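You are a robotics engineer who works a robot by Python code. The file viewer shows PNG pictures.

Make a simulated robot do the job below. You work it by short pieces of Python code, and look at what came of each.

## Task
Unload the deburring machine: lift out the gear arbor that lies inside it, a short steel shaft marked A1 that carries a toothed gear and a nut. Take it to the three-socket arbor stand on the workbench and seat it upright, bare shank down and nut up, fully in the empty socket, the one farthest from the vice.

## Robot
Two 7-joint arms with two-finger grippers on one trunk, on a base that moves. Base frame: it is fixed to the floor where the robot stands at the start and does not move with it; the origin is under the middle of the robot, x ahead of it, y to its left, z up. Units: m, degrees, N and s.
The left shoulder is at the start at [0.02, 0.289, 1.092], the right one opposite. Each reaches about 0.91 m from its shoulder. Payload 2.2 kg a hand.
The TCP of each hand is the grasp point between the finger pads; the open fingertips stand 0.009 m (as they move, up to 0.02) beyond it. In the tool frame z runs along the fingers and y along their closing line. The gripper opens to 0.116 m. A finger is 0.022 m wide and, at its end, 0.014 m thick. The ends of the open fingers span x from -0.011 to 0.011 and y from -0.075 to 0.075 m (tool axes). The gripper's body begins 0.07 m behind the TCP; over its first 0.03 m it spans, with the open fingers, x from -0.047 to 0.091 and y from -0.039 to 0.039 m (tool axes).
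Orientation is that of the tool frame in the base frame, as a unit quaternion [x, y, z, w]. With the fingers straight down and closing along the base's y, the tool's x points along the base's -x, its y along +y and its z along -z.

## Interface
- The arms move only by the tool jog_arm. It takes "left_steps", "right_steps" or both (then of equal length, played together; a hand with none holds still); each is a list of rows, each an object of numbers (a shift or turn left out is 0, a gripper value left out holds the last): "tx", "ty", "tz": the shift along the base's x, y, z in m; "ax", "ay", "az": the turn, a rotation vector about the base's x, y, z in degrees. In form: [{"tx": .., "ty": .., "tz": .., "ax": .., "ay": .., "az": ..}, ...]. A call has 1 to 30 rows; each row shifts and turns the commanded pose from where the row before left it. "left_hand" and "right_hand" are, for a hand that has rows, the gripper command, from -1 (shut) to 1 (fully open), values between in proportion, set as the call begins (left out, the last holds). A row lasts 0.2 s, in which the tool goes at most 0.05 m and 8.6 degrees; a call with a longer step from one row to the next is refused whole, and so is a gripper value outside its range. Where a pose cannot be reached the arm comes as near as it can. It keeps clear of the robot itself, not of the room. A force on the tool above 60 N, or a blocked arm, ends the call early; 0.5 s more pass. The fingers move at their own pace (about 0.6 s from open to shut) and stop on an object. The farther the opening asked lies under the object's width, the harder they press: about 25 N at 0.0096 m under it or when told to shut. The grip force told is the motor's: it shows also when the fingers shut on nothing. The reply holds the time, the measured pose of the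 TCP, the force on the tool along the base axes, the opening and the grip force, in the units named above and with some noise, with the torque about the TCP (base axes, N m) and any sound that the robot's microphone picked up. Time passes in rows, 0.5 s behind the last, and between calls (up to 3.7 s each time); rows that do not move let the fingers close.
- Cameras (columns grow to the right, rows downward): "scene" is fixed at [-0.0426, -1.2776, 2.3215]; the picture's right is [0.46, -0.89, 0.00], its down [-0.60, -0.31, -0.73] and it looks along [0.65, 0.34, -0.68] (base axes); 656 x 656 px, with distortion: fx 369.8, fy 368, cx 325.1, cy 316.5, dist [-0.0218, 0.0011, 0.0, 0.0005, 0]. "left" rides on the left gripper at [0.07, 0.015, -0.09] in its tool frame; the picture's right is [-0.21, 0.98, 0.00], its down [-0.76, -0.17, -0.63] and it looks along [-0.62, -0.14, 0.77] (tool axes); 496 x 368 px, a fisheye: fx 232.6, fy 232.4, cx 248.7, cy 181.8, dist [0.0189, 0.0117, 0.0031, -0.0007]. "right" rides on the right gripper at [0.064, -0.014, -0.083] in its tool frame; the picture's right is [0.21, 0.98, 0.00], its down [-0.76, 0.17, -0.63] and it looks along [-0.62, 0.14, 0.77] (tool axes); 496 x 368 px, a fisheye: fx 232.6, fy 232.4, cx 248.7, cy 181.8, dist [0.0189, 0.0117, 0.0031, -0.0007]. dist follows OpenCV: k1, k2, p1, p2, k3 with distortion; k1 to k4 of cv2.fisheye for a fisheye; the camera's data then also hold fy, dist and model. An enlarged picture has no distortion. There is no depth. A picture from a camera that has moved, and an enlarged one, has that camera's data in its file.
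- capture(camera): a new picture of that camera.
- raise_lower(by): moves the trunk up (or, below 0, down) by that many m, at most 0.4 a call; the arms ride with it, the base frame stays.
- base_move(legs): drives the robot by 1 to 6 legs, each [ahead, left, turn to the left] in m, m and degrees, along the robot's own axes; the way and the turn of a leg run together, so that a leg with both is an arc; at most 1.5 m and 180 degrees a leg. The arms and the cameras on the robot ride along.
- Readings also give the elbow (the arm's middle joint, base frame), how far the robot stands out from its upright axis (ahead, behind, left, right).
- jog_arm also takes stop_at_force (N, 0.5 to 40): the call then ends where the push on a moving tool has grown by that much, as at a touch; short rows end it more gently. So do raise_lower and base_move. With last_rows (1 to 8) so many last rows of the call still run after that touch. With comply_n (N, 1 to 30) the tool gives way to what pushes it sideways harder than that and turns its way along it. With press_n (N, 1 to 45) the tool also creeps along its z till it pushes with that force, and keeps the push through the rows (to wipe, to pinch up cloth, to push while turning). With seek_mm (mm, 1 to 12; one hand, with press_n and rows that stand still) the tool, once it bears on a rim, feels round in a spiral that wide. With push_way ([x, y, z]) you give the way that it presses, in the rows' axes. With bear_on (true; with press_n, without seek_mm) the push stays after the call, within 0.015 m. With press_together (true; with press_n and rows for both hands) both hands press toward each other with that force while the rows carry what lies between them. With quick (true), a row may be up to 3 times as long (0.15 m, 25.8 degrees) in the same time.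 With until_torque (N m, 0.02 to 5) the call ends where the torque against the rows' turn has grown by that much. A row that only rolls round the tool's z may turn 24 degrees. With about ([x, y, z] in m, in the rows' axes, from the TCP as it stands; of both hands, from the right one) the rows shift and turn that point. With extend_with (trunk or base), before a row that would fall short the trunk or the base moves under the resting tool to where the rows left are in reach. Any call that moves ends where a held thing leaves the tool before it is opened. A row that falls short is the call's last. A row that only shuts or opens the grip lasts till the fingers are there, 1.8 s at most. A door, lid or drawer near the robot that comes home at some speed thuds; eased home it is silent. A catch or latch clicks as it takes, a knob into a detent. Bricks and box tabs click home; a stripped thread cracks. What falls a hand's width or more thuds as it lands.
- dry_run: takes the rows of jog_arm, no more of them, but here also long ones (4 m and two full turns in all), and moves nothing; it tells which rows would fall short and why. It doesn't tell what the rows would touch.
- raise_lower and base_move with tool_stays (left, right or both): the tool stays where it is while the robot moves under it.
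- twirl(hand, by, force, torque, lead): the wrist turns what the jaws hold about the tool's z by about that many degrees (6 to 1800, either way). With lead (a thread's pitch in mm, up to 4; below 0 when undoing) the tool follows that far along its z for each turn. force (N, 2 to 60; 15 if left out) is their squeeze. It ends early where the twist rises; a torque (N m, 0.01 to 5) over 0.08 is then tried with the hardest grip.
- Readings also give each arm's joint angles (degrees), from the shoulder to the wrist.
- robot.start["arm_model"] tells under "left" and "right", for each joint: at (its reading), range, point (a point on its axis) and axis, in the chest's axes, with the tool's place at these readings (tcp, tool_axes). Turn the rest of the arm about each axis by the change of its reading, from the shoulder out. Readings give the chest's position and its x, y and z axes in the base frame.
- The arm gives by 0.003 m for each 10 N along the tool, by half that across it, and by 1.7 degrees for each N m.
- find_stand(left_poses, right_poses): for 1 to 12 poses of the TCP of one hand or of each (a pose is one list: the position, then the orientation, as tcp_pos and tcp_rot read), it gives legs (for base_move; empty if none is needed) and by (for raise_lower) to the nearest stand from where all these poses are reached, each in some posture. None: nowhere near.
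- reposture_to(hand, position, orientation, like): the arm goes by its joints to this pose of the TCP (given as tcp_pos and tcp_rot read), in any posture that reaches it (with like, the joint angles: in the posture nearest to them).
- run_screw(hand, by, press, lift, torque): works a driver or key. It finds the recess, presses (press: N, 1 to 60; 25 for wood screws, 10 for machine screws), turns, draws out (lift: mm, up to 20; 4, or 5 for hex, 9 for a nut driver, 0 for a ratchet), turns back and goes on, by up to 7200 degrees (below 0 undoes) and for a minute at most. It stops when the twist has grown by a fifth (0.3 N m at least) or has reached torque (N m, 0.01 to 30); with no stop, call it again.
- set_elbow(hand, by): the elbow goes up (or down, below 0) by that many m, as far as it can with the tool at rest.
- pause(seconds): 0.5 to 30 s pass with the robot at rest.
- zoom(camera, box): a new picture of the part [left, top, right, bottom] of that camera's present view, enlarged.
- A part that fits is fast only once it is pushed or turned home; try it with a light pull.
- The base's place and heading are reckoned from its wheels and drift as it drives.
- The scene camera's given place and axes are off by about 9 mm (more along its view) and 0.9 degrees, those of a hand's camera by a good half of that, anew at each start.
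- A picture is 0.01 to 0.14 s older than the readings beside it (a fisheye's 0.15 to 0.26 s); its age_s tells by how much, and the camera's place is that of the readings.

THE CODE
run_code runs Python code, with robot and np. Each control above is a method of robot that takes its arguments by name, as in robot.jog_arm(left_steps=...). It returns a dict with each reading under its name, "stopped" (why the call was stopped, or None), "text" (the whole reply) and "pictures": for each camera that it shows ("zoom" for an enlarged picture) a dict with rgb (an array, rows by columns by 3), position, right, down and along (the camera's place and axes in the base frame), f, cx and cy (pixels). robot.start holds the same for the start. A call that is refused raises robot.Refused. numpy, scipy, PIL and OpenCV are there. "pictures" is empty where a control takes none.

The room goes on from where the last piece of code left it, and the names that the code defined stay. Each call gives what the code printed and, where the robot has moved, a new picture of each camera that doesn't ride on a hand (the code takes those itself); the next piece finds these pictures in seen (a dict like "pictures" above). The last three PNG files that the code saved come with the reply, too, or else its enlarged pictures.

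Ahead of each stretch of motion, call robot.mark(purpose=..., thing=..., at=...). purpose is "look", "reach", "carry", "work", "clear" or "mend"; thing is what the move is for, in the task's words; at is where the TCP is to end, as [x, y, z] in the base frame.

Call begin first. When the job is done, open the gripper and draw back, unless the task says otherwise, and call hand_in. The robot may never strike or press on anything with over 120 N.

Request:
begin()

```text
The code runs in /workdir/runs/start0.
t: 0.0
left_tcp_pos: [0.3807, 0.1232, 1.2701]
left_tcp_rot: [0.0, 1.0, 0.0, 0.0]
left_ft_force: [0.5, 0.4, 0.3]
left_torque: [0.0, 0.02, 0.0]
left_grip_width: 0.1145
left_gripper_force: 0.1
left_joint angles: [169.0, 9.7, 40.6, 86.6, -14.6, -91.1, 39.0]
left_elbow: [0.1106, 0.3293, 1.444]
right_tcp_pos: [0.3452, -0.2048, 1.3176]
right_tcp_rot: [0.0, 1.0, 0.0, -0.002]
right_ft_force: [1.0, 0.0, -0.4]
right_torque: [-0.02, -0.01, 0.02]
right_grip_width: 0.1143
right_gripper_force: 0.2
right_joint angles: [169.9, 24.2, 48.9, 88.1, -24.1, -102.5, 43.6]
right_elbow: [0.0994, -0.4163, 1.4255]
trunk travel left (down, up): [-0.236, 0.254]
robot x, y, heading: [0.0008, 0.0023, 0.2]
stands out: [0.436, 0.274, 0.406, 0.501]
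chest position: [0.0031, -0.0009, 1.0906]
chest axes: [[1.0, 0.0, -0.0025], [0.0, 1.0, 0.0007], [0.0025, -0.0007, 1.0]]
at 0 s; pictures: scene
```

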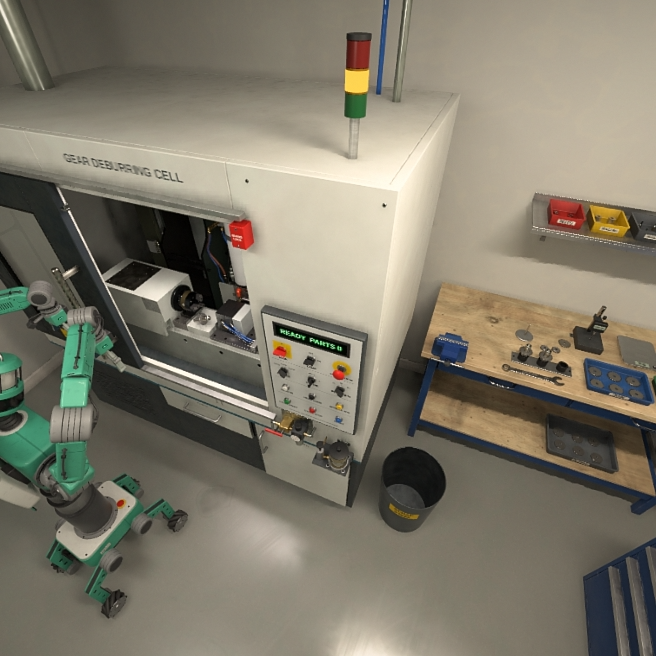

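```python
from PIL import Image
import json
def save(p,name,scale=1):
    im=Image.fromarray(np.asarray(p['rgb']).astype(np.uint8))
    if scale!=1: im=im.resize((int(im.width*scale),int(im.height*scale)),Image.LANCZOS)
    im.save(name)
print({k:(v if k not in('pictures',) else list(v)) for k,v in robot.start.items() if k!='text'})
z1=robot.zoom(camera='scene',box=[150,250,270,370])
z2=robot.zoom(camera='scene',box=[490,305,590,405])
print(z1['text'])
print({k:v for k,v in z1['pictures']['zoom'].items() if k!='rgb'}, z1['pictures']['zoom']['rgb'].shape)
save(z1['pictures']['zoom'],'a.png');save(z2['pictures']['zoom'],'b.png')
cl=robot.capture(camera='left');cr=robot.capture(camera='right')
Image.fromarray(np.vstack([cl['pictures']['left']['rgb'],cr['pictures']['right']['rgb']])).resize((992,1472)).save('c.png')
print({k:v for k,v in cr['pictures']['right'].items() if k!='rgb'})
```

```text
{'stopped': None, 't': 0.0, 'left_tcp_pos': [0.3807, 0.1232, 1.2701], 'left_tcp_rot': [0.0, 1.0, 0.0, 0.0], 'left_ft_force': [0.5, 0.4, 0.3], 'left_torque': [0.0, 0.02, 0.0], 'left_grip_width': 0.1145, 'left_gripper_force': 0.1, 'left_joint angles': [169.0, 9.7, 40.6, 86.6, -14.6, -91.1, 39.0], 'left_elbow': [0.1106, 0.3293, 1.444], 'right_tcp_pos': [0.3452, -0.2048, 1.3176], 'right_tcp_rot': [0.0, 1.0, 0.0, -0.002], 'right_ft_force': [1.0, 0.0, -0.4], 'right_torque': [-0.02, -0.01, 0.02], 'right_grip_width': 0.1143, 'right_gripper_force': 0.2, 'right_joint angles': [169.9, 24.2, 48.9, 88.1, -24.1, -102.5, 43.6], 'right_elbow': [0.0994, -0.4163, 1.4255], 'trunk travel left (down, up)': [-0.236, 0.254], 'robot x, y, heading': [0.0008, 0.0023, 0.2], 'stands out': [0.436, 0.274, 0.406, 0.501], 'chest position': [0.0031, -0.0009, 1.0906], 'chest axes': [[1.0, 0.0, -0.0025], [0.0, 1.0, 0.0007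], [0.0025, -0.0007, 1.0]], 'pictures': ['scene', 'right', 'left'], 'arm_model': {'left': {'at': [169.01, 9.72, 40.56, 86.58, -14.55, -91.08, 39.05], 'range': [[-66.0, 170.0], [-23.0, 147.0], [-147.0, 147.0], [2.0, 144.0], [-164.0, 164.0], [-115.0, 115.0], [-172.0, 172.0]], 'point': [[0.0172, 0.2164, 0.0009], [0.0172, 0.2893, 0.0009], [0.0375, 0.3078, 0.1066], [0.1087, 0.3309, 0.3521], [0.1965, 0.2697, 0.3849], [0.374, 0.1259, 0.3902], [0.3742, 0.1258, 0.3352]], 'axis': [[0.0, -1.0, 0.0007], [-0.9821, 0.0001, 0.1881], [-0.1854, -0.1694, -0.9679], [0.6145, 0.7487, -0.2488], [-0.7765, 0.6296, -0.023], [-0.6298, -0.7768, -0.0025], [-0.0049, 0.0007, 1.0]], 'slides': [False, False, False, False, False, False, False], 'tcp': [0.375, 0.1257, 0.1825], 'tool_axes': [[-1.0, -0.0002, -0.0049], [-0.0002, 1.0, -0.0007], [0.0049, -0.0007, -1.0]]}, 'right': {'at': [169.86, 24.19, 48.91, 88.11, -24.12, -102.53, 43.63], 'range': [[-66.0, 170.0], [-23.0, 147.0], [-147.0, 147.0], [2.0, 144.0], [-164.0, 164.0], [-115.0, 115.0], [-172.0, 172.0]], 'point': [[0.0172, -0.2149, 0.0012], [0.0172, -0.2879, 0.0013], [0.0345, -0.3325, 0.0994], [0.0967, -0.4153, 0.3343], [0.1768, -0.3564, 0.3858], [0.3381, -0.2024, 0.4359], [0.3383, -0.2025, 0.3809]], 'axis': [[0.0, -1.0, 0.0007], [0.9848, -0.0001, -0.1735], [0.1583, -0.4092, 0.8986], [-0.6955, 0.5998, 0.3956], [0.7057, 0.6737, 0.2193], [0.6899, -0.7239, 0.0034], [0.004, -0.0008, -1.0]], 'slides': [False, False, False, False, False, False, False], 'tcp': [0.3389, -0.2026, 0.2282], 'tool_axes': [[-1.0, 0.0, -0.004], [0.0, 1.0, -0.0008], [0.004, -0.0008, -1.0]]}}}
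5.41 times; it has an f, cx and cy of its own
{'position': array([-0.0426, -1.2776,  2.3215]), 'right': array([ 0.4605, -0.8877,  0.    ]), 'down': array([-0.6027, -0.3126, -0.7342]), 'along': array([ 0.6517,  0.3381, -0.6789]), 'f': 2000.5, 'cx': 953.8, 'cy': 363.5, 'age_s': 0.086} (656, 656, 3)
{'position': array([ 0.2833, -0.2183,  1.4009]), 'right': array([-2.145e-01,  9.767e-01,  4.000e-04]), 'down': array([0.7573, 0.166 , 0.6317]), 'along': array([ 0.617 ,  0.1358, -0.7752]), 'f': 232.6, 'cx': 248.7, 'cy': 181.8, 'fy': 232.4, 'dist': array([ 0.0189,  0.0117,  0.0031, -0.0007]), 'model': 'fisheye', 'age_s': 0.228}
at 0 s; pictures: a.png, b.png, c.png
```

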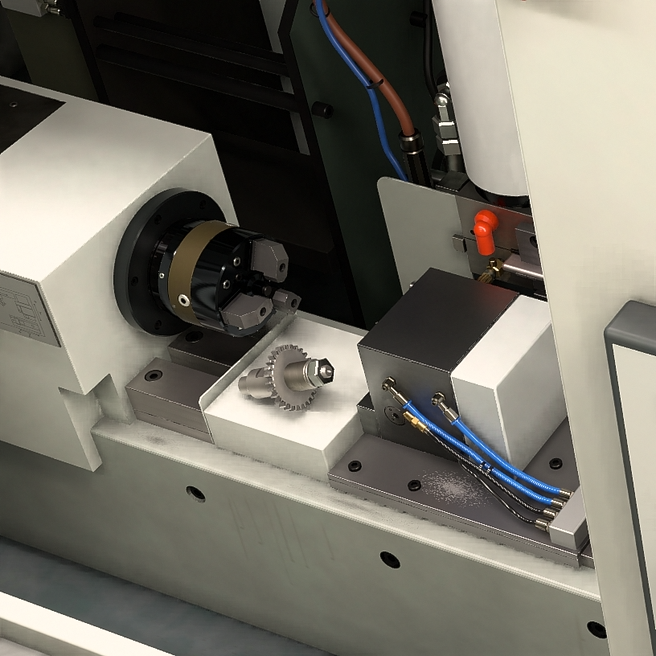

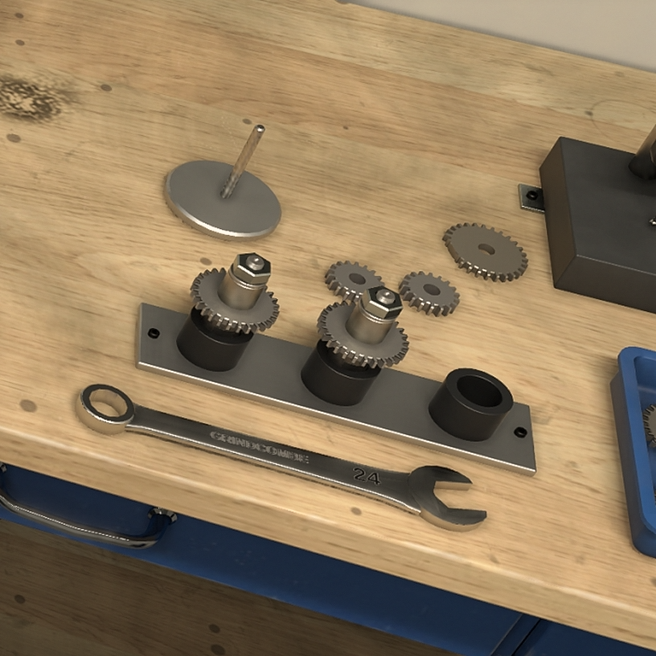

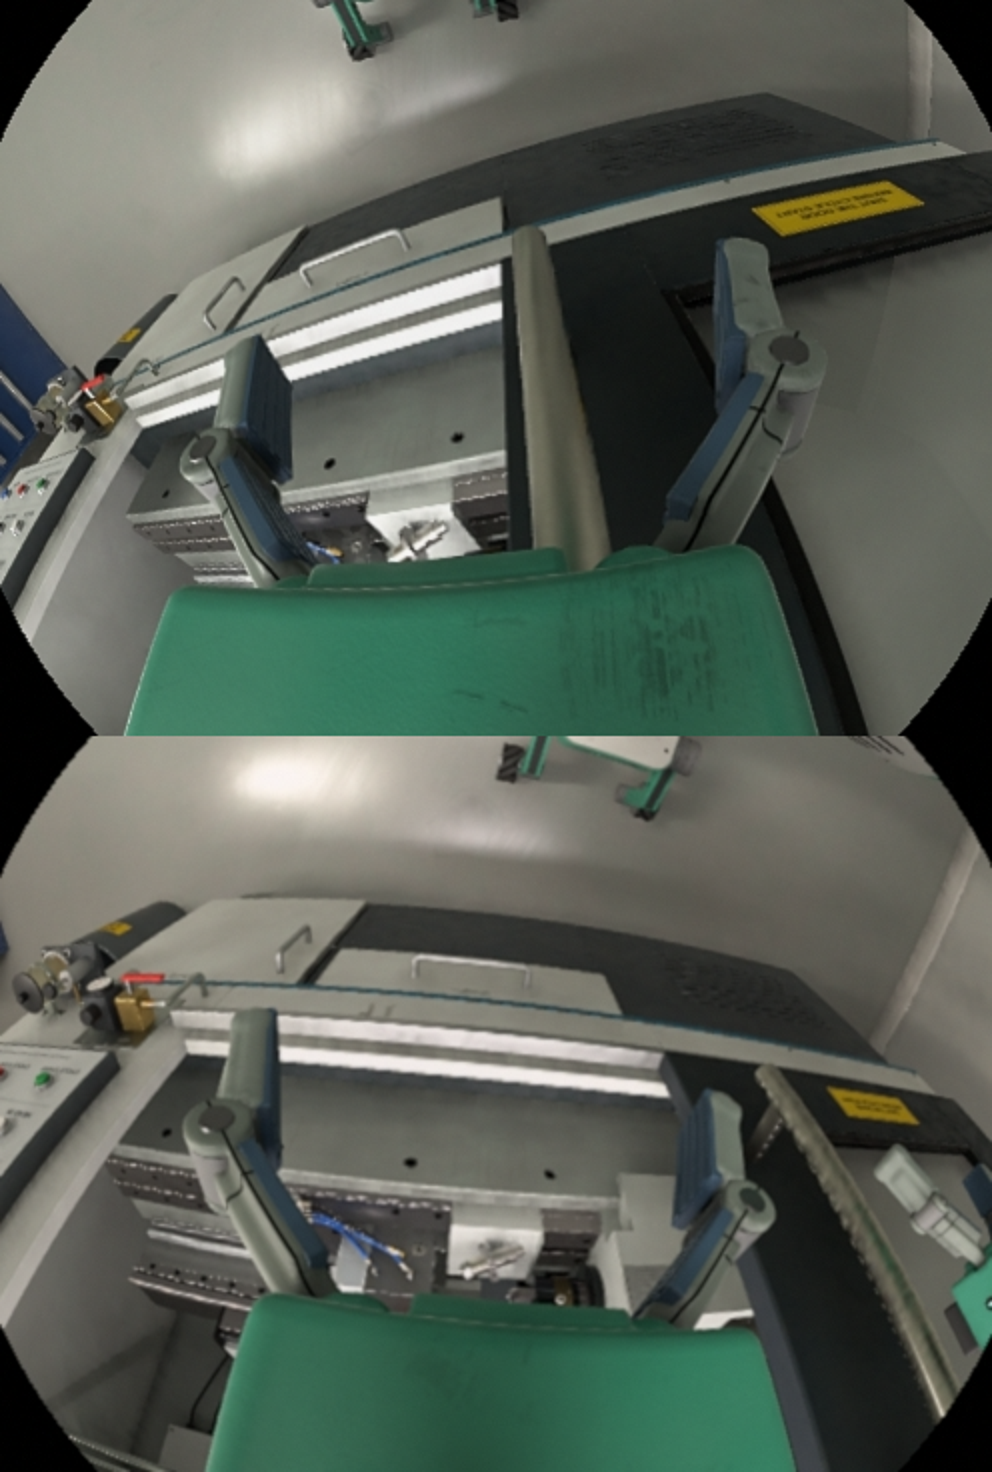

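```python
zs=robot.zoom(camera='scene',box=[182,299,222,339])['pictures']['zoom']
zr=robot.zoom(camera='right',box=[212,225,282,295])['pictures']['zoom']
zl=robot.zoom(camera='left',box=[175,235,245,305])['pictures']['zoom']
for n,z in zip('abc',(zs,zr,zl)):
    print({k:v for k,v in z.items() if k!='rgb'}, z['rgb'].shape)
    save(z,n+'.png', 1 if n=='a' else 2)
```

```text
{'position': array([-0.0426, -1.2776,  2.3215]), 'right': array([ 0.4605, -0.8877,  0.    ]), 'down': array([-0.6027, -0.3126, -0.7342]), 'along': array([ 0.6517,  0.3381, -0.6789]), 'f': 5456.1, 'cx': 2149.9, 'cy': 290.6, 'age_s': 0.086} (656, 656, 3)
{'position': array([ 0.2833, -0.2183,  1.4009]), 'right': array([-2.145e-01,  9.767e-01,  4.000e-04]), 'down': array([0.7573, 0.166 , 0.6317]), 'along': array([ 0.617 ,  0.1358, -0.7752]), 'f': 1444.7, 'cx': 259.5, 'cy': -271.7, 'age_s': 0.228} (496, 496, 3)
{'position': array([0.3132, 0.1404, 1.3626]), 'right': array([0.2135, 0.977 , 0.0017]), 'down': array([ 0.7569, -0.1665,  0.6319]), 'along': array([ 0.6177, -0.1335, -0.775 ]), 'f': 1341.0, 'cx': 500.2, 'cy': -312.4, 'age_s': 0.252} (496, 496, 3)
at 0 s; pictures: a.png, b.png, c.png
```

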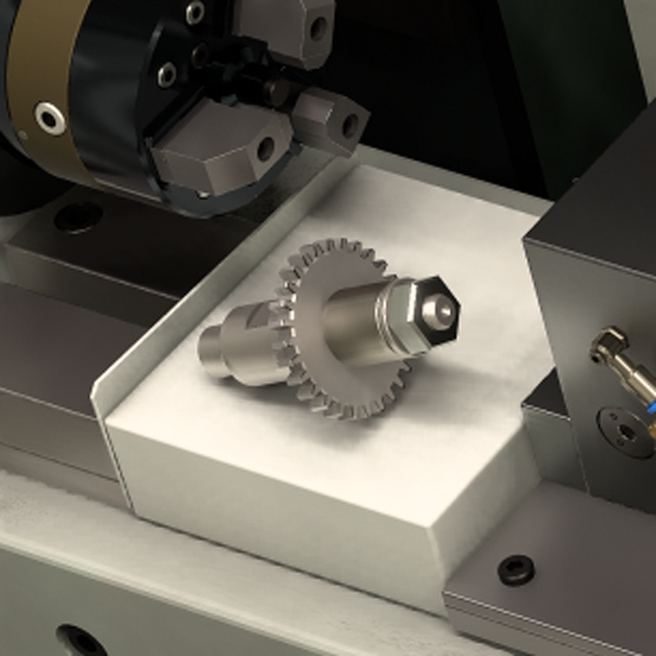

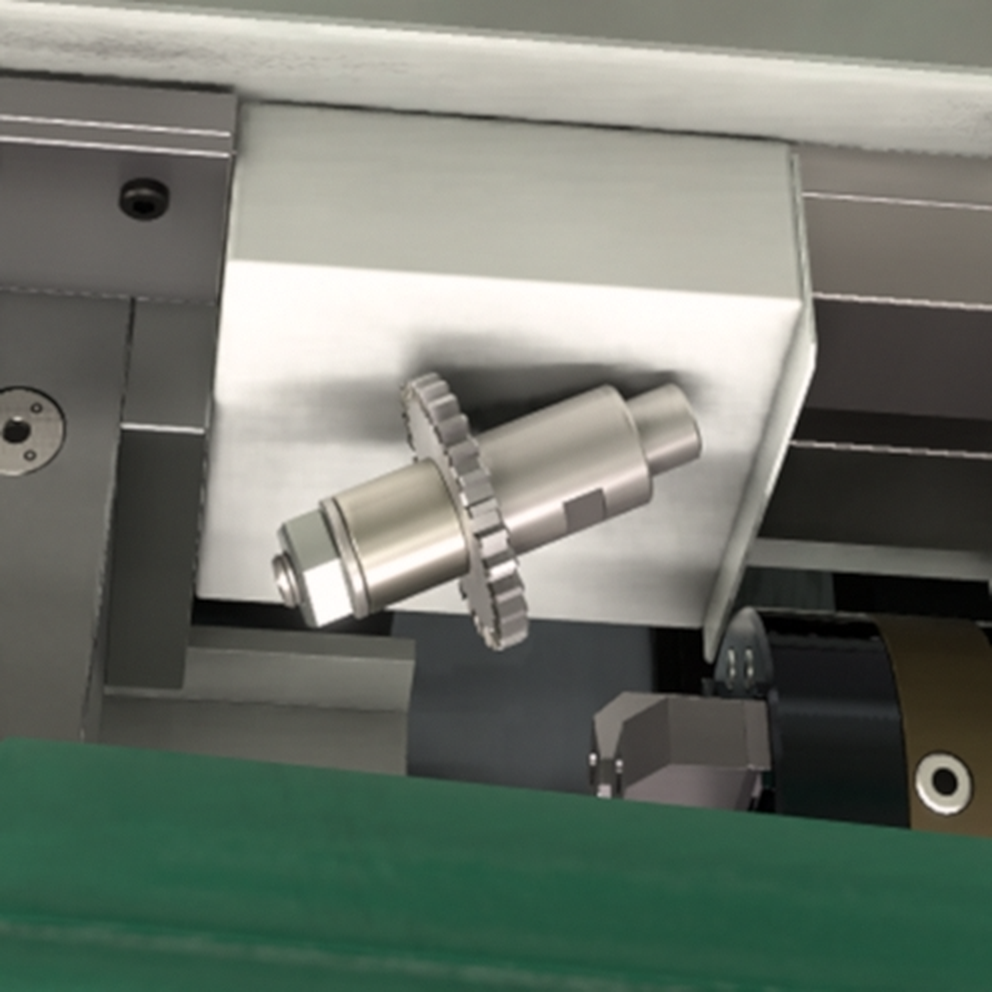

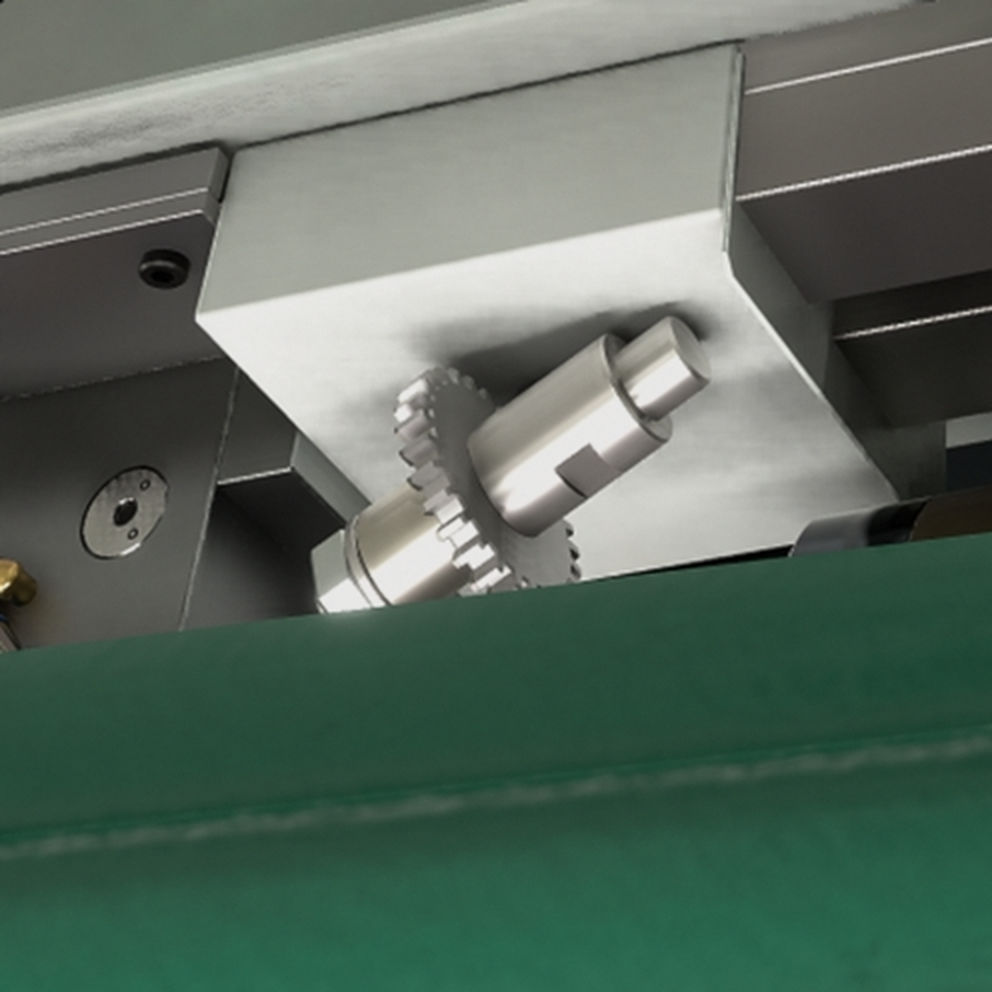

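```python
import cv2
from scipy.spatial.transform import Rotation as Rot
np.set_printoptions(precision=4,suppress=True)
def Rm(c): return np.array([c['right'],c['down'],c['along']],float).T
def ray(c,u,v):
    fy=c.get('fy',c['f'])
    K=np.array([[c['f'],0,c['cx']],[0,fy,c['cy']],[0,0,1.]])
    if 'dist' in c and c['dist'] is not None:
        p=np.array([[[u,v]]],float)
        if c.get('model')=='fisheye': x,y=cv2.fisheye.undistortPoints(p,K,np.array(c['dist'],float))[0,0]
        else: x,y=cv2.undistortPoints(p,K,np.array(c['dist'],float))[0,0]
    else: x,y=(u-c['cx'])/c['f'],(v-c['cy'])/fy
    d=Rm(c)@np.array([x,y,1.]);return np.array(c['position'],float),d/np.linalg.norm(d)
def proj(c,P):
    P=np.atleast_2d(np.array(P,float))
    q=(P-np.array(c['position']))@Rm(c)
    fy=c.get('fy',c['f'])
    K=np.array([[c['f'],0,c['cx']],[0,fy,c['cy']],[0,0,1.]])
    if 'dist' in c and c['dist'] is not None:
        if c.get('model')=='fisheye': return cv2.fisheye.projectPoints(q[None],np.zeros(3),np.zeros(3),K,np.array(c['dist'],float))[0][0]
        return cv2.projectPoints(q,np.zeros(3),np.zeros(3),K,np.array(c['dist'],float))[0][:,0]
    return np.c_[c['f']*q[:,0]/q[:,2]+c['cx'],fy*q[:,1]/q[:,2]+c['cy']]
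def tri(*obs):
    A=np.zeros((3,3));b=np.zeros(3);rs=[]
    for c,u,v in obs:
        o,d=ray(c,u,v);M=np.eye(3)-np.outer(d,d);A+=M;b+=M@o;rs.append((o,M))
    P=np.linalg.solve(A,b)
    return P,np.array([np.linalg.norm(M@(P-o)) for o,M in rs])
def onz(c,u,v,z):
    o,d=ray(c,u,v);return o+d*(z-o[2])/d[2]
def onx(c,u,v,x):
    o,d=ray(c,u,v);return o+d*(x-o[0])/d[0]
h=lambda c,u,v:(c,u/2,v/2)
print('tray near right corner',tri((zs,430,528),h(zr,229,260),h(zl,197,317)), tri(h(zr,229,260),h(zl,197,317)))
print('tray near left corner',tri((zs,107,422),h(zr,800,300),h(zl,721,210)),tri(h(zr,800,300),h(zl,721,210)))
print('screw',tri((zs,516,567),h(zr,144,203),h(zl,163,272)),tri(h(zr,144,203),h(zl,163,272)))
print('disc',tri((zs,627,433),h(zr,16,431),h(zl,125,512)),tri(h(zr,16,431),h(zl,125,512)))
print('nut tip',tri((zs,445,312),h(zr,281,581)))
print('shank end',tri((zs,205,350),h(zr,688,420),h(zl,690,348)),tri(h(zr,688,420),h(zl,690,348)))
print('flat',tri(h(zr,586,510),h(zl,585,470)))
print('tray far left',tri((zs,358,165),h(zr,703,627)))
sc=robot.start['pictures']['scene']; print({k:v for k,v in sc.items() if k!='rgb'})
a=robot.zoom(camera='scene',box=[30,160,330,460])['pictures']['zoom'];save(a,'a.png',1.5)
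b=robot.zoom(camera='right',box=[60,60,400,340])['pictures']['zoom'];save(b,'b.png',2)
c=robot.zoom(camera='left',box=[40,60,340,340])['pictures']['zoom'];save(c,'c.png',2)
```

```text
tray near right corner (array([ 0.8377, -0.1659,  1.0112]), array([0.0042, 0.0027, 0.0037])) (array([ 0.8289, -0.1644,  1.0149]), array([0.0006, 0.0006]))
tray near left corner (array([ 0.8266, -0.0339,  1.0097]), array([0.0053, 0.0016, 0.0043])) (array([ 0.8204, -0.0345,  1.011 ]), array([0.0013, 0.0013]))
screw (array([ 0.8511, -0.1857,  0.989 ]), array([0.0046, 0.0028, 0.0043])) (array([ 0.8414, -0.1838,  0.9932]), array([0.001, 0.001]))
disc (array([ 0.8955, -0.2062,  1.0245]), array([0.0038, 0.003 , 0.0035])) (array([ 0.8854, -0.2039,  1.0285]), array([0.0002, 0.0002]))
nut tip (array([ 0.895 , -0.1384,  1.0544]), array([0.002, 0.002]))
shank end (array([ 0.8617, -0.051 ,  1.0216]), array([0.0054, 0.0015, 0.0041])) (array([ 0.8573, -0.0519,  1.0214]), array([0.0011, 0.0011]))
flat (array([ 0.8611, -0.0758,  1.0459]), array([0.0004, 0.0004]))
tray far left (array([ 0.9775, -0.0151,  1.0065]), array([0.0019, 0.0019]))
{'position': array([-0.0426, -1.2776,  2.3215]), 'right': array([ 0.4605, -0.8877,  0.    ]), 'down': array([-0.6027, -0.3126, -0.7342]), 'along': array([ 0.6517,  0.3381, -0.6789]), 'f': 369.8, 'cx': 325.1, 'cy': 316.5, 'fy': 368.0, 'dist': array([-0.0218,  0.0011,  0.    ,  0.0005,  0.    ]), 'model': 'radial', 'age_s': 0.086}
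at 0 s; pictures: a.png, b.png, c.png
```

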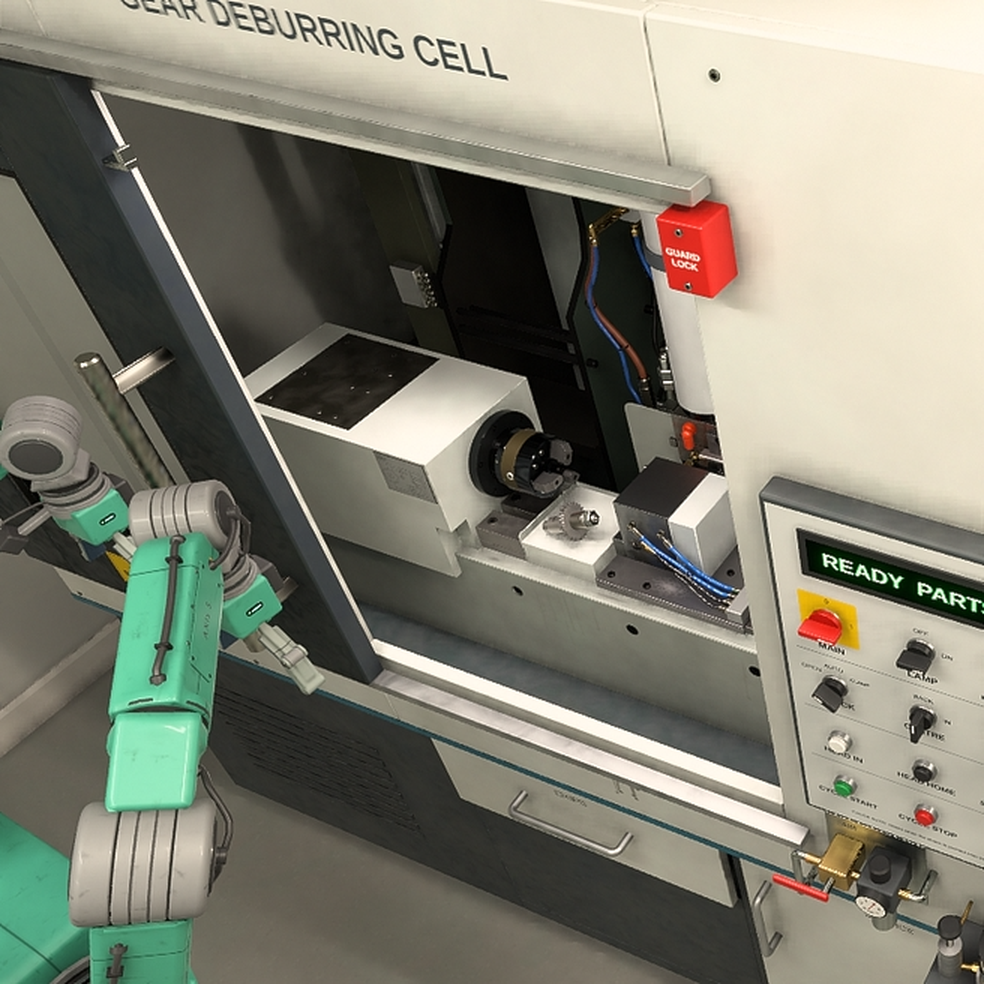

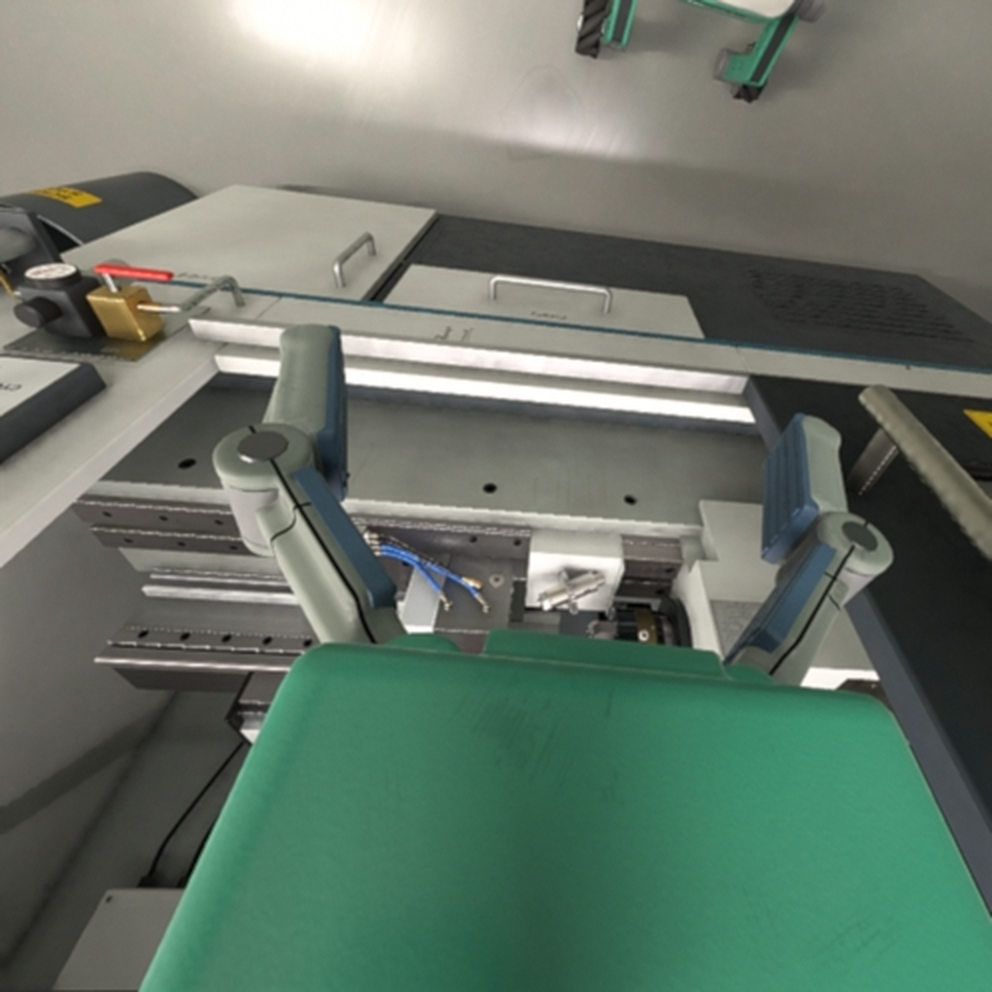

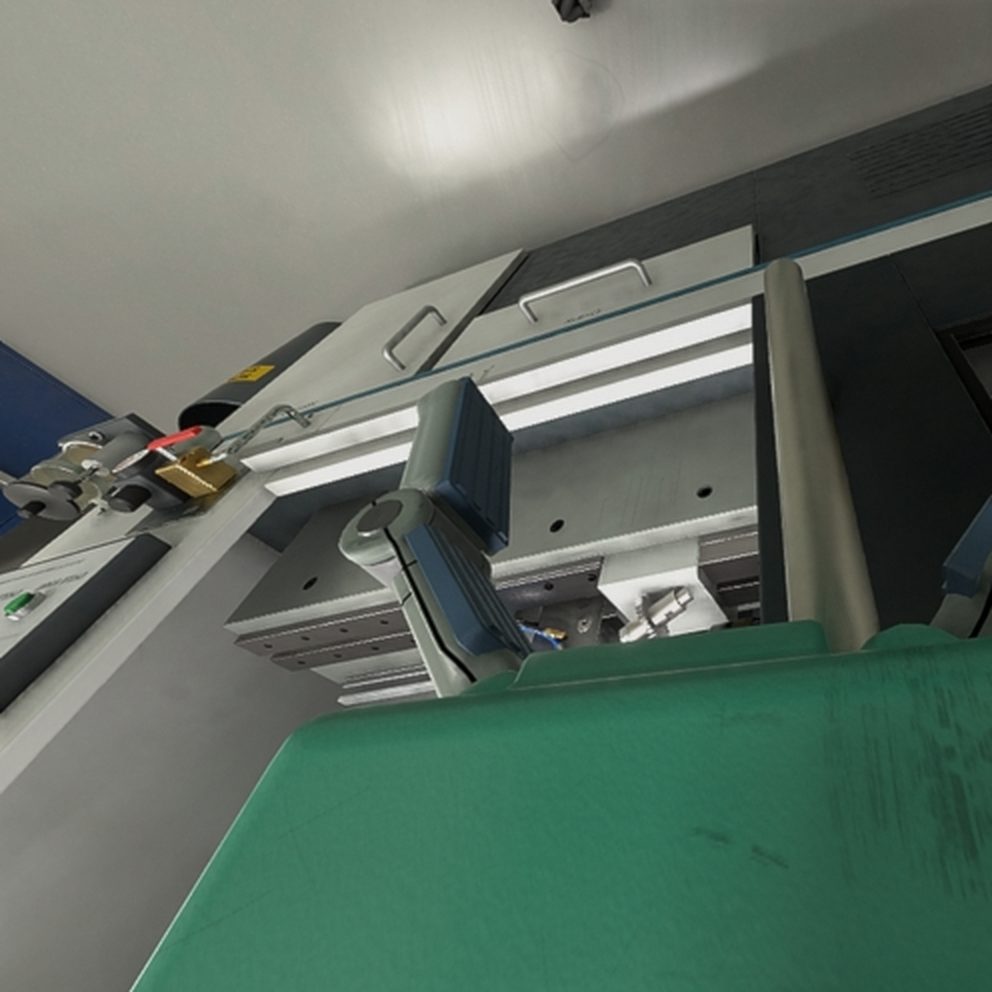

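```python
A=lambda u,v:(a,u/1.5,v/1.5)
print('sill rail right end top front',tri(A(803,840),h(b,190,320),h(c,240,461)))
print('sill right inner',tri(A(782,803),h(b,216,357),h(c,265,484)))
print('door bottom right',tri(A(372,684),h(b,747,376),h(c,752,303)))
print('handle bottom',tri(h(b,873,395),h(c,783,268)))
print('drawer handle',tri(A(516,812),h(b,610,290),h(c,638,263)))
print('valve red tip',tri(A(776,879),h(b,172,276),h(c,202,431)))
print('hole',tri(A(517,591),h(b,630,499),h(c,704,491)),tri(A(632,629),h(b,489,488),h(c,557,526)))
for x in (0.53,0.55,0.57):
    print(x,'top rail low edge',onx(*A(95,88),x),onx(*A(690,205),x),'guard',onx(*A(668,290),x),onx(*A(712,297),x),'right edge',onx(*A(700,310),x),onx(*A(782,800),x))
print('handle top',onx(*A(88,358),0.46))
# tailstock & chuck using first zoom z1
Z=z1['pictures']['zoom']
print('tailstock top front left',onx(Z,358,345,0.893),'top front right',onx(Z,452,374,0.893),onx(Z,497,390,0.893))
print('headstock front top right', onx(Z,38,283,0.80))
d1=robot.zoom(camera='scene',box=[165,265,255,355])['pictures']['zoom'];save(d1,'a.png',1.5)
d2=robot.zoom(camera='right',box=[150,190,330,300])['pictures']['zoom'];save(d2,'b.png',2.5)
d3=robot.zoom(camera='scene',box=[380,260,656,536])['pictures']['zoom'];save(d3,'c.png',1.5)
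print(d2['rgb'].shape)
```

```text
sill rail right end top front (array([ 0.6532, -0.6549,  0.8595]), array([0.0049, 0.0084, 0.0081]))
sill right inner (array([ 0.6765, -0.6097,  0.892 ]), array([0.0029, 0.0073, 0.0069]))
door bottom right (array([0.5729, 0.0908, 0.8625]), array([0.0054, 0.0035, 0.0082]))
handle bottom (array([0.474 , 0.1334, 1.0186]), array([0.0099, 0.0099]))
drawer handle (array([ 0.5951, -0.0922,  0.6073]), array([0.0071, 0.0054, 0.0091]))
valve red tip (array([ 0.591 , -0.655 ,  0.8608]), array([0.0029, 0.0073, 0.0059]))
hole (array([ 0.7953, -0.0207,  0.9194]), array([0.0055, 0.0006, 0.0059])) (array([ 0.8155, -0.2393,  0.9221]), array([0.0044, 0.0023, 0.0045]))
0.53 top rail low edge [ 0.53   -0.085   1.8723] [ 0.53   -0.7662  1.9231] guard [ 0.53   -0.7306  1.8449] [ 0.53   -0.7719  1.8509] right edge [ 0.53   -0.7582  1.8356] [ 0.53   -0.7497  1.1924]
0.55 top rail low edge [ 0.55   -0.0434  1.8566] [ 0.55   -0.7483  1.9091] guard [ 0.55   -0.7115  1.8282] [ 0.55   -0.7542  1.8344] right edge [ 0.55   -0.7401  1.8187] [ 0.55   -0.7313  1.1529]
0.57 top rail low edge [ 0.57   -0.0017  1.8409] [ 0.57   -0.7305  1.8952] guard [ 0.57   -0.6924  1.8116] [ 0.57   -0.7366  1.818 ] right edge [ 0.57   -0.722   1.8017] [ 0.57   -0.7129  1.1135]
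handle top [0.46   0.0604 1.5695]
tailstock top front left [ 0.893  -0.1887  1.1125] top front right [ 0.893  -0.2962  1.1231] [ 0.893  -0.3453  1.1252]
headstock front top right [0.8    0.0938 1.1452]
(496, 496, 3)
at 0 s; pictures: a.png, b.png, c.png
```

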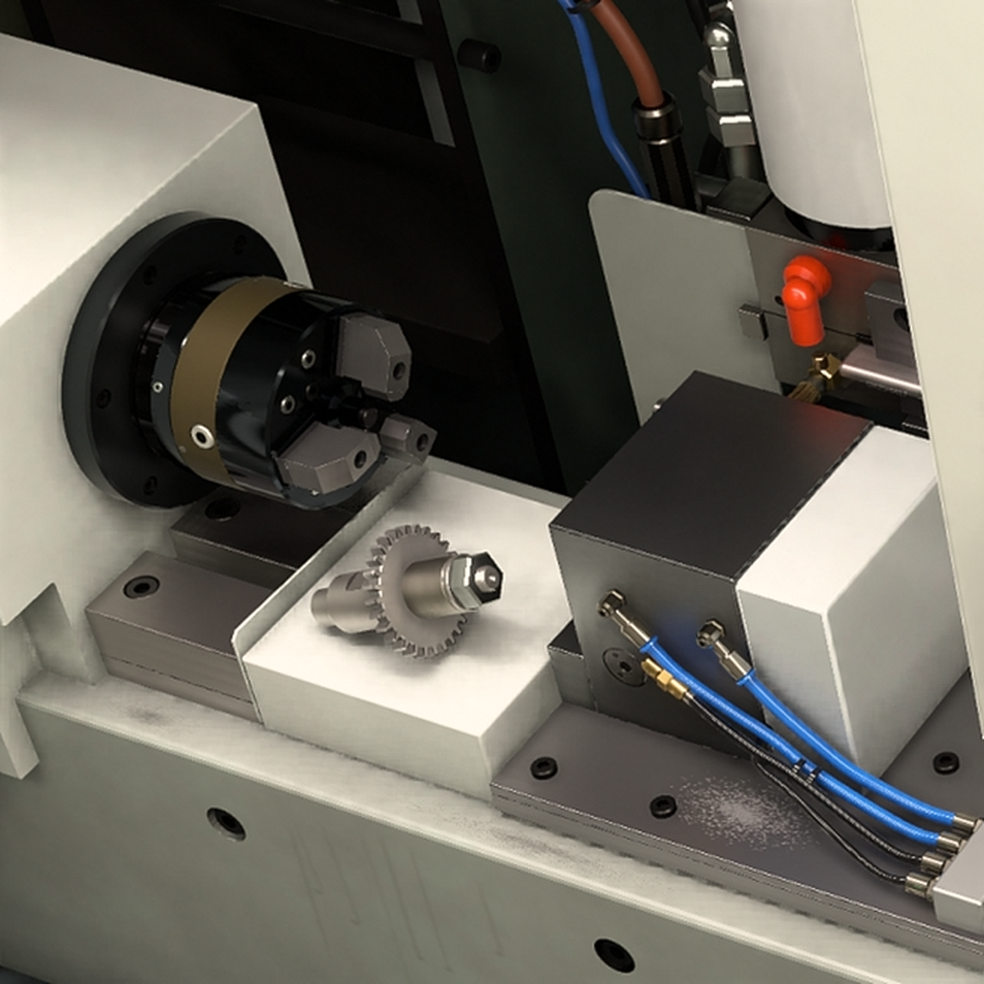

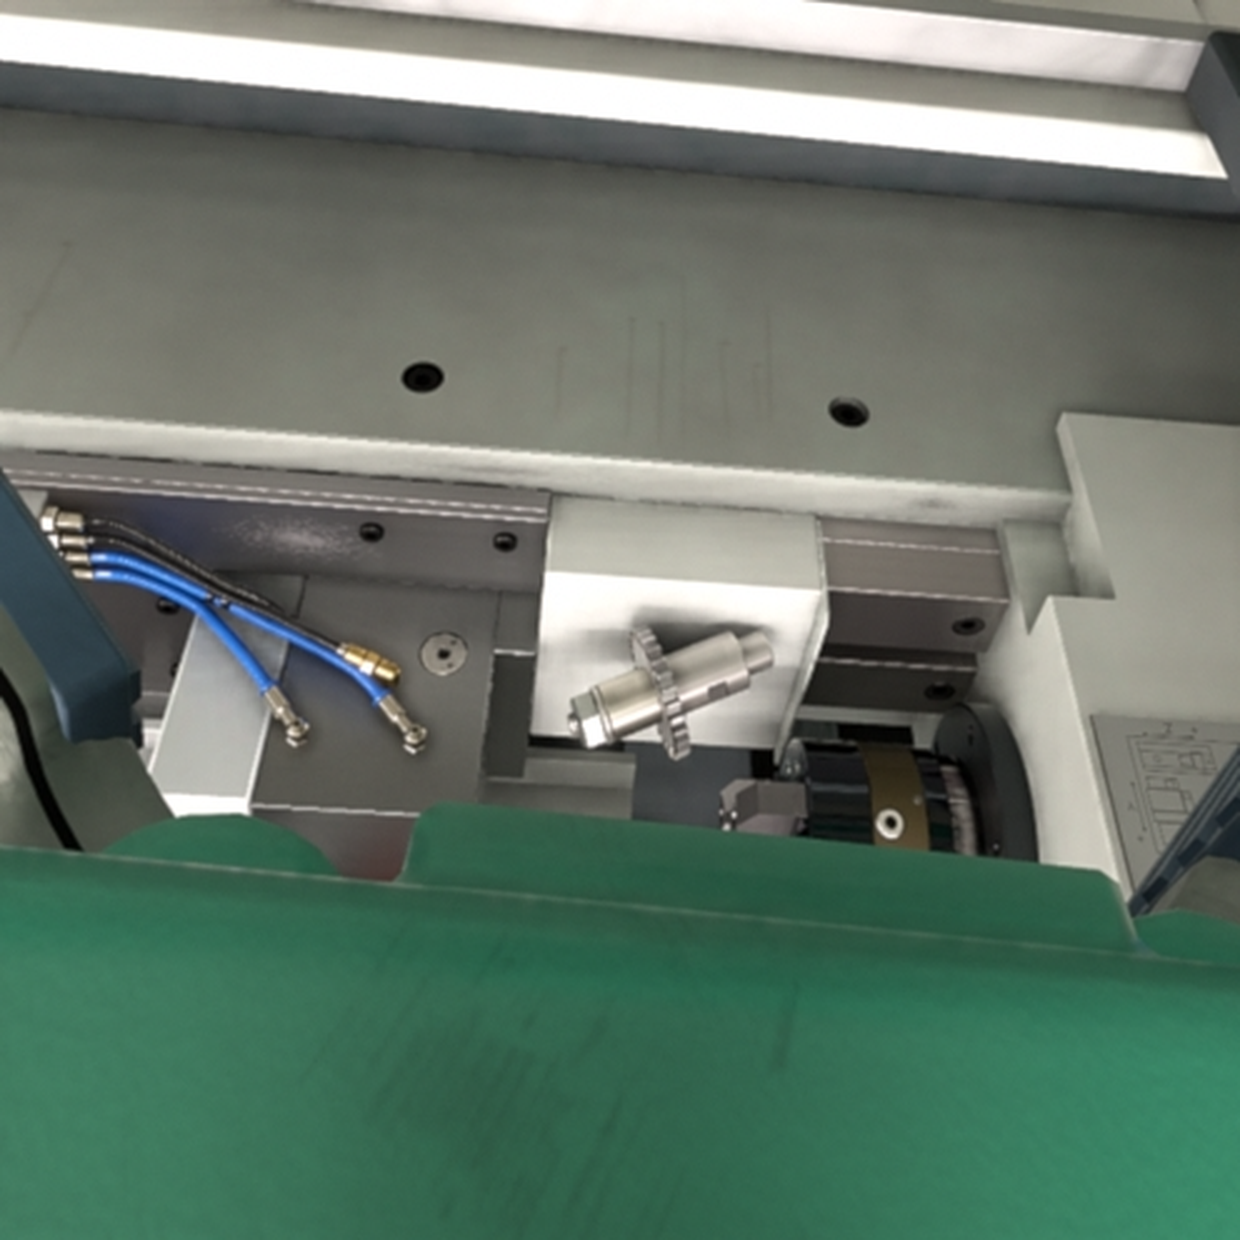

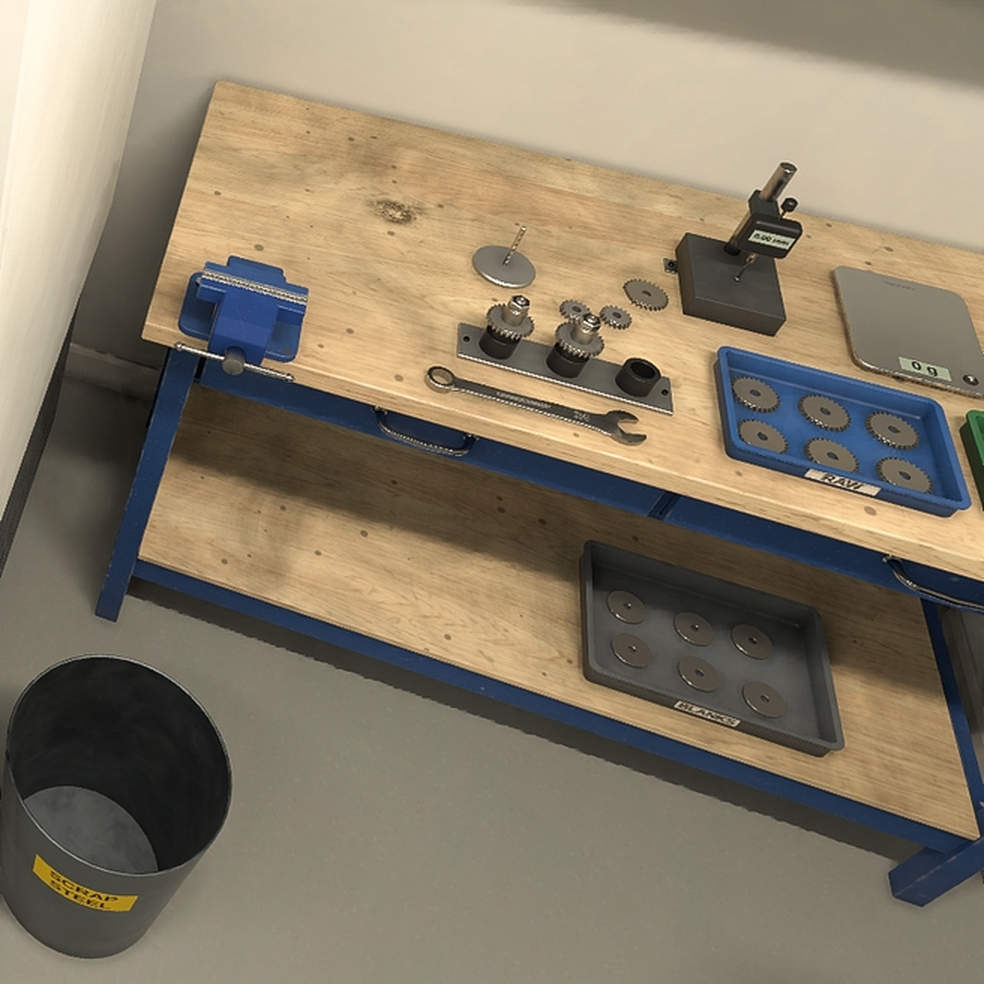

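```python
D1=lambda u,v:(d1,u/1.5,v/1.5);D2=lambda u,v:(d2,u/2.5,v/2.5);D3=lambda u,v:(d3,u/1.5,v/1.5)
print('chuck screw',tri(D1(203,437),D2(889,824)))
print('jaw face hole',tri(D1(360,459),D2(726,820)))
print('tailstock corner',tri(D1(736,578),D2(251,804)))
print('tail fitting',tri(D1(610,603),D2(413,740)))
print('headstock notch',tri(D1(52,586),D2(1050,597)))
l1=onz(*D3(116,621),0);l2=onz(*D3(889,895),0);l1a=onz(*D3(95,613),0);l2a=onz(*D3(920,908),0)
print('legs',l1a,l1,l2,l2a, np.degrees(np.arctan2(*(l2-l1)[[0,1]]*[1,-1])))
for z in (0.75,0.8,0.85,0.9,0.95):
    print(z,'FL',onz(*D3(142,334),z),'BL',onz(*D3(218,80),z),'front',onz(*D3(980,567),z),'legtop',onz(*D3(196,358),z-0.04),'socket',onz(*D3(643,369),z+0.04))
print('bin bottom',onz(*D3(85,957),0),onz(sc,403,530,0),[onz(*D3(120,765),z) for z in (0.35,0.45)])
print('machine corner',onz(sc,352,507,0))
print('cabinet',onz(sc,586,655,0),[onz(sc,584,574,z) for z in (0,0.5,0.8,1.0)])
print('wheels',onz(sc,178,521,0.05),onz(sc,114,604,0.05))
e=robot.zoom(camera='scene',box=[356,356,656,656])['pictures']['zoom'];save(e,'a.png',1.5)
f=robot.zoom(camera='scene',box=[0,300,356,656])['pictures']['zoom'];save(f,'b.png',1.5)
g=robot.zoom(camera='scene',box=[508,330,576,398])['pictures']['zoom'];save(g,'c.png',1.5)
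```

```text
chuck screw (array([0.8796, 0.0095, 1.0936]), array([0.0027, 0.0027]))
jaw face hole (array([ 0.9055, -0.0607,  1.0873]), array([0.0033, 0.0033]))
tailstock corner (array([ 0.9121, -0.2757,  1.0989]), array([0.0024, 0.0024]))
tail fitting (array([ 0.8957, -0.2105,  1.0696]), array([0.002, 0.002]))
headstock notch (array([0.8321, 0.0923, 0.9968]), array([0.0068, 0.0068]))
legs [ 1.3783 -1.1768  0.    ] [ 1.3807 -1.2189  0.    ] [ 1.4942 -2.5256  0.    ] [ 1.4944 -2.5697  0.    ] 4.964529666770272
0.75 FL [ 1.4306 -1.1211  0.75  ] BL [ 2.1599 -1.0598  0.75  ] front [ 1.548  -2.2709  0.75  ] legtop [ 1.4581 -1.2106  0.71  ] socket [ 1.6789 -1.831   0.79  ]
0.8 FL [ 1.3838 -1.1261  0.8   ] BL [ 2.0899 -1.0667  0.8   ] front [ 1.4974 -2.2393  0.8   ] legtop [ 1.4116 -1.2127  0.76  ] socket [ 1.6227 -1.8129  0.84  ]
0.85 FL [ 1.3369 -1.1311  0.85  ] BL [ 2.0198 -1.0737  0.85  ] front [ 1.4468 -2.2077  0.85  ] legtop [ 1.365  -1.2148  0.81  ] socket [ 1.5665 -1.7949  0.89  ]
0.9 FL [ 1.29  -1.136  0.9  ] BL [ 1.9497 -1.0806  0.9   ] front [ 1.3962 -2.1761  0.9   ] legtop [ 1.3184 -1.2168  0.86  ] socket [ 1.5103 -1.7768  0.94  ]
0.95 FL [ 1.2431 -1.141   0.95  ] BL [ 1.8796 -1.0875  0.95  ] front [ 1.3456 -2.1445  0.95  ] legtop [ 1.2719 -1.2189  0.91  ] socket [ 1.4541 -1.7587  0.99  ]
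bin bottom [ 0.7815 -1.3553 -0.    ] [ 0.7888 -1.3469  0.    ] [array([ 0.9363, -1.3064,  0.35  ]), array([ 0.8867, -1.3049,  0.45  ])]
machine corner [ 0.7701 -1.0359  0.    ]
cabinet [ 0.6591 -2.294   0.    ] [array([ 1.0186, -2.2791,  0.    ]), array([ 0.79  , -2.0634,  0.5   ]), array([ 0.6529, -1.934 ,  0.8   ]), array([ 0.5615, -1.8477,  1.    ])]
wheels [ 0.2238 -0.196   0.05  ] [-0.2184 -0.188   0.05  ]
at 0 s; pictures: a.png, b.png, c.png
```

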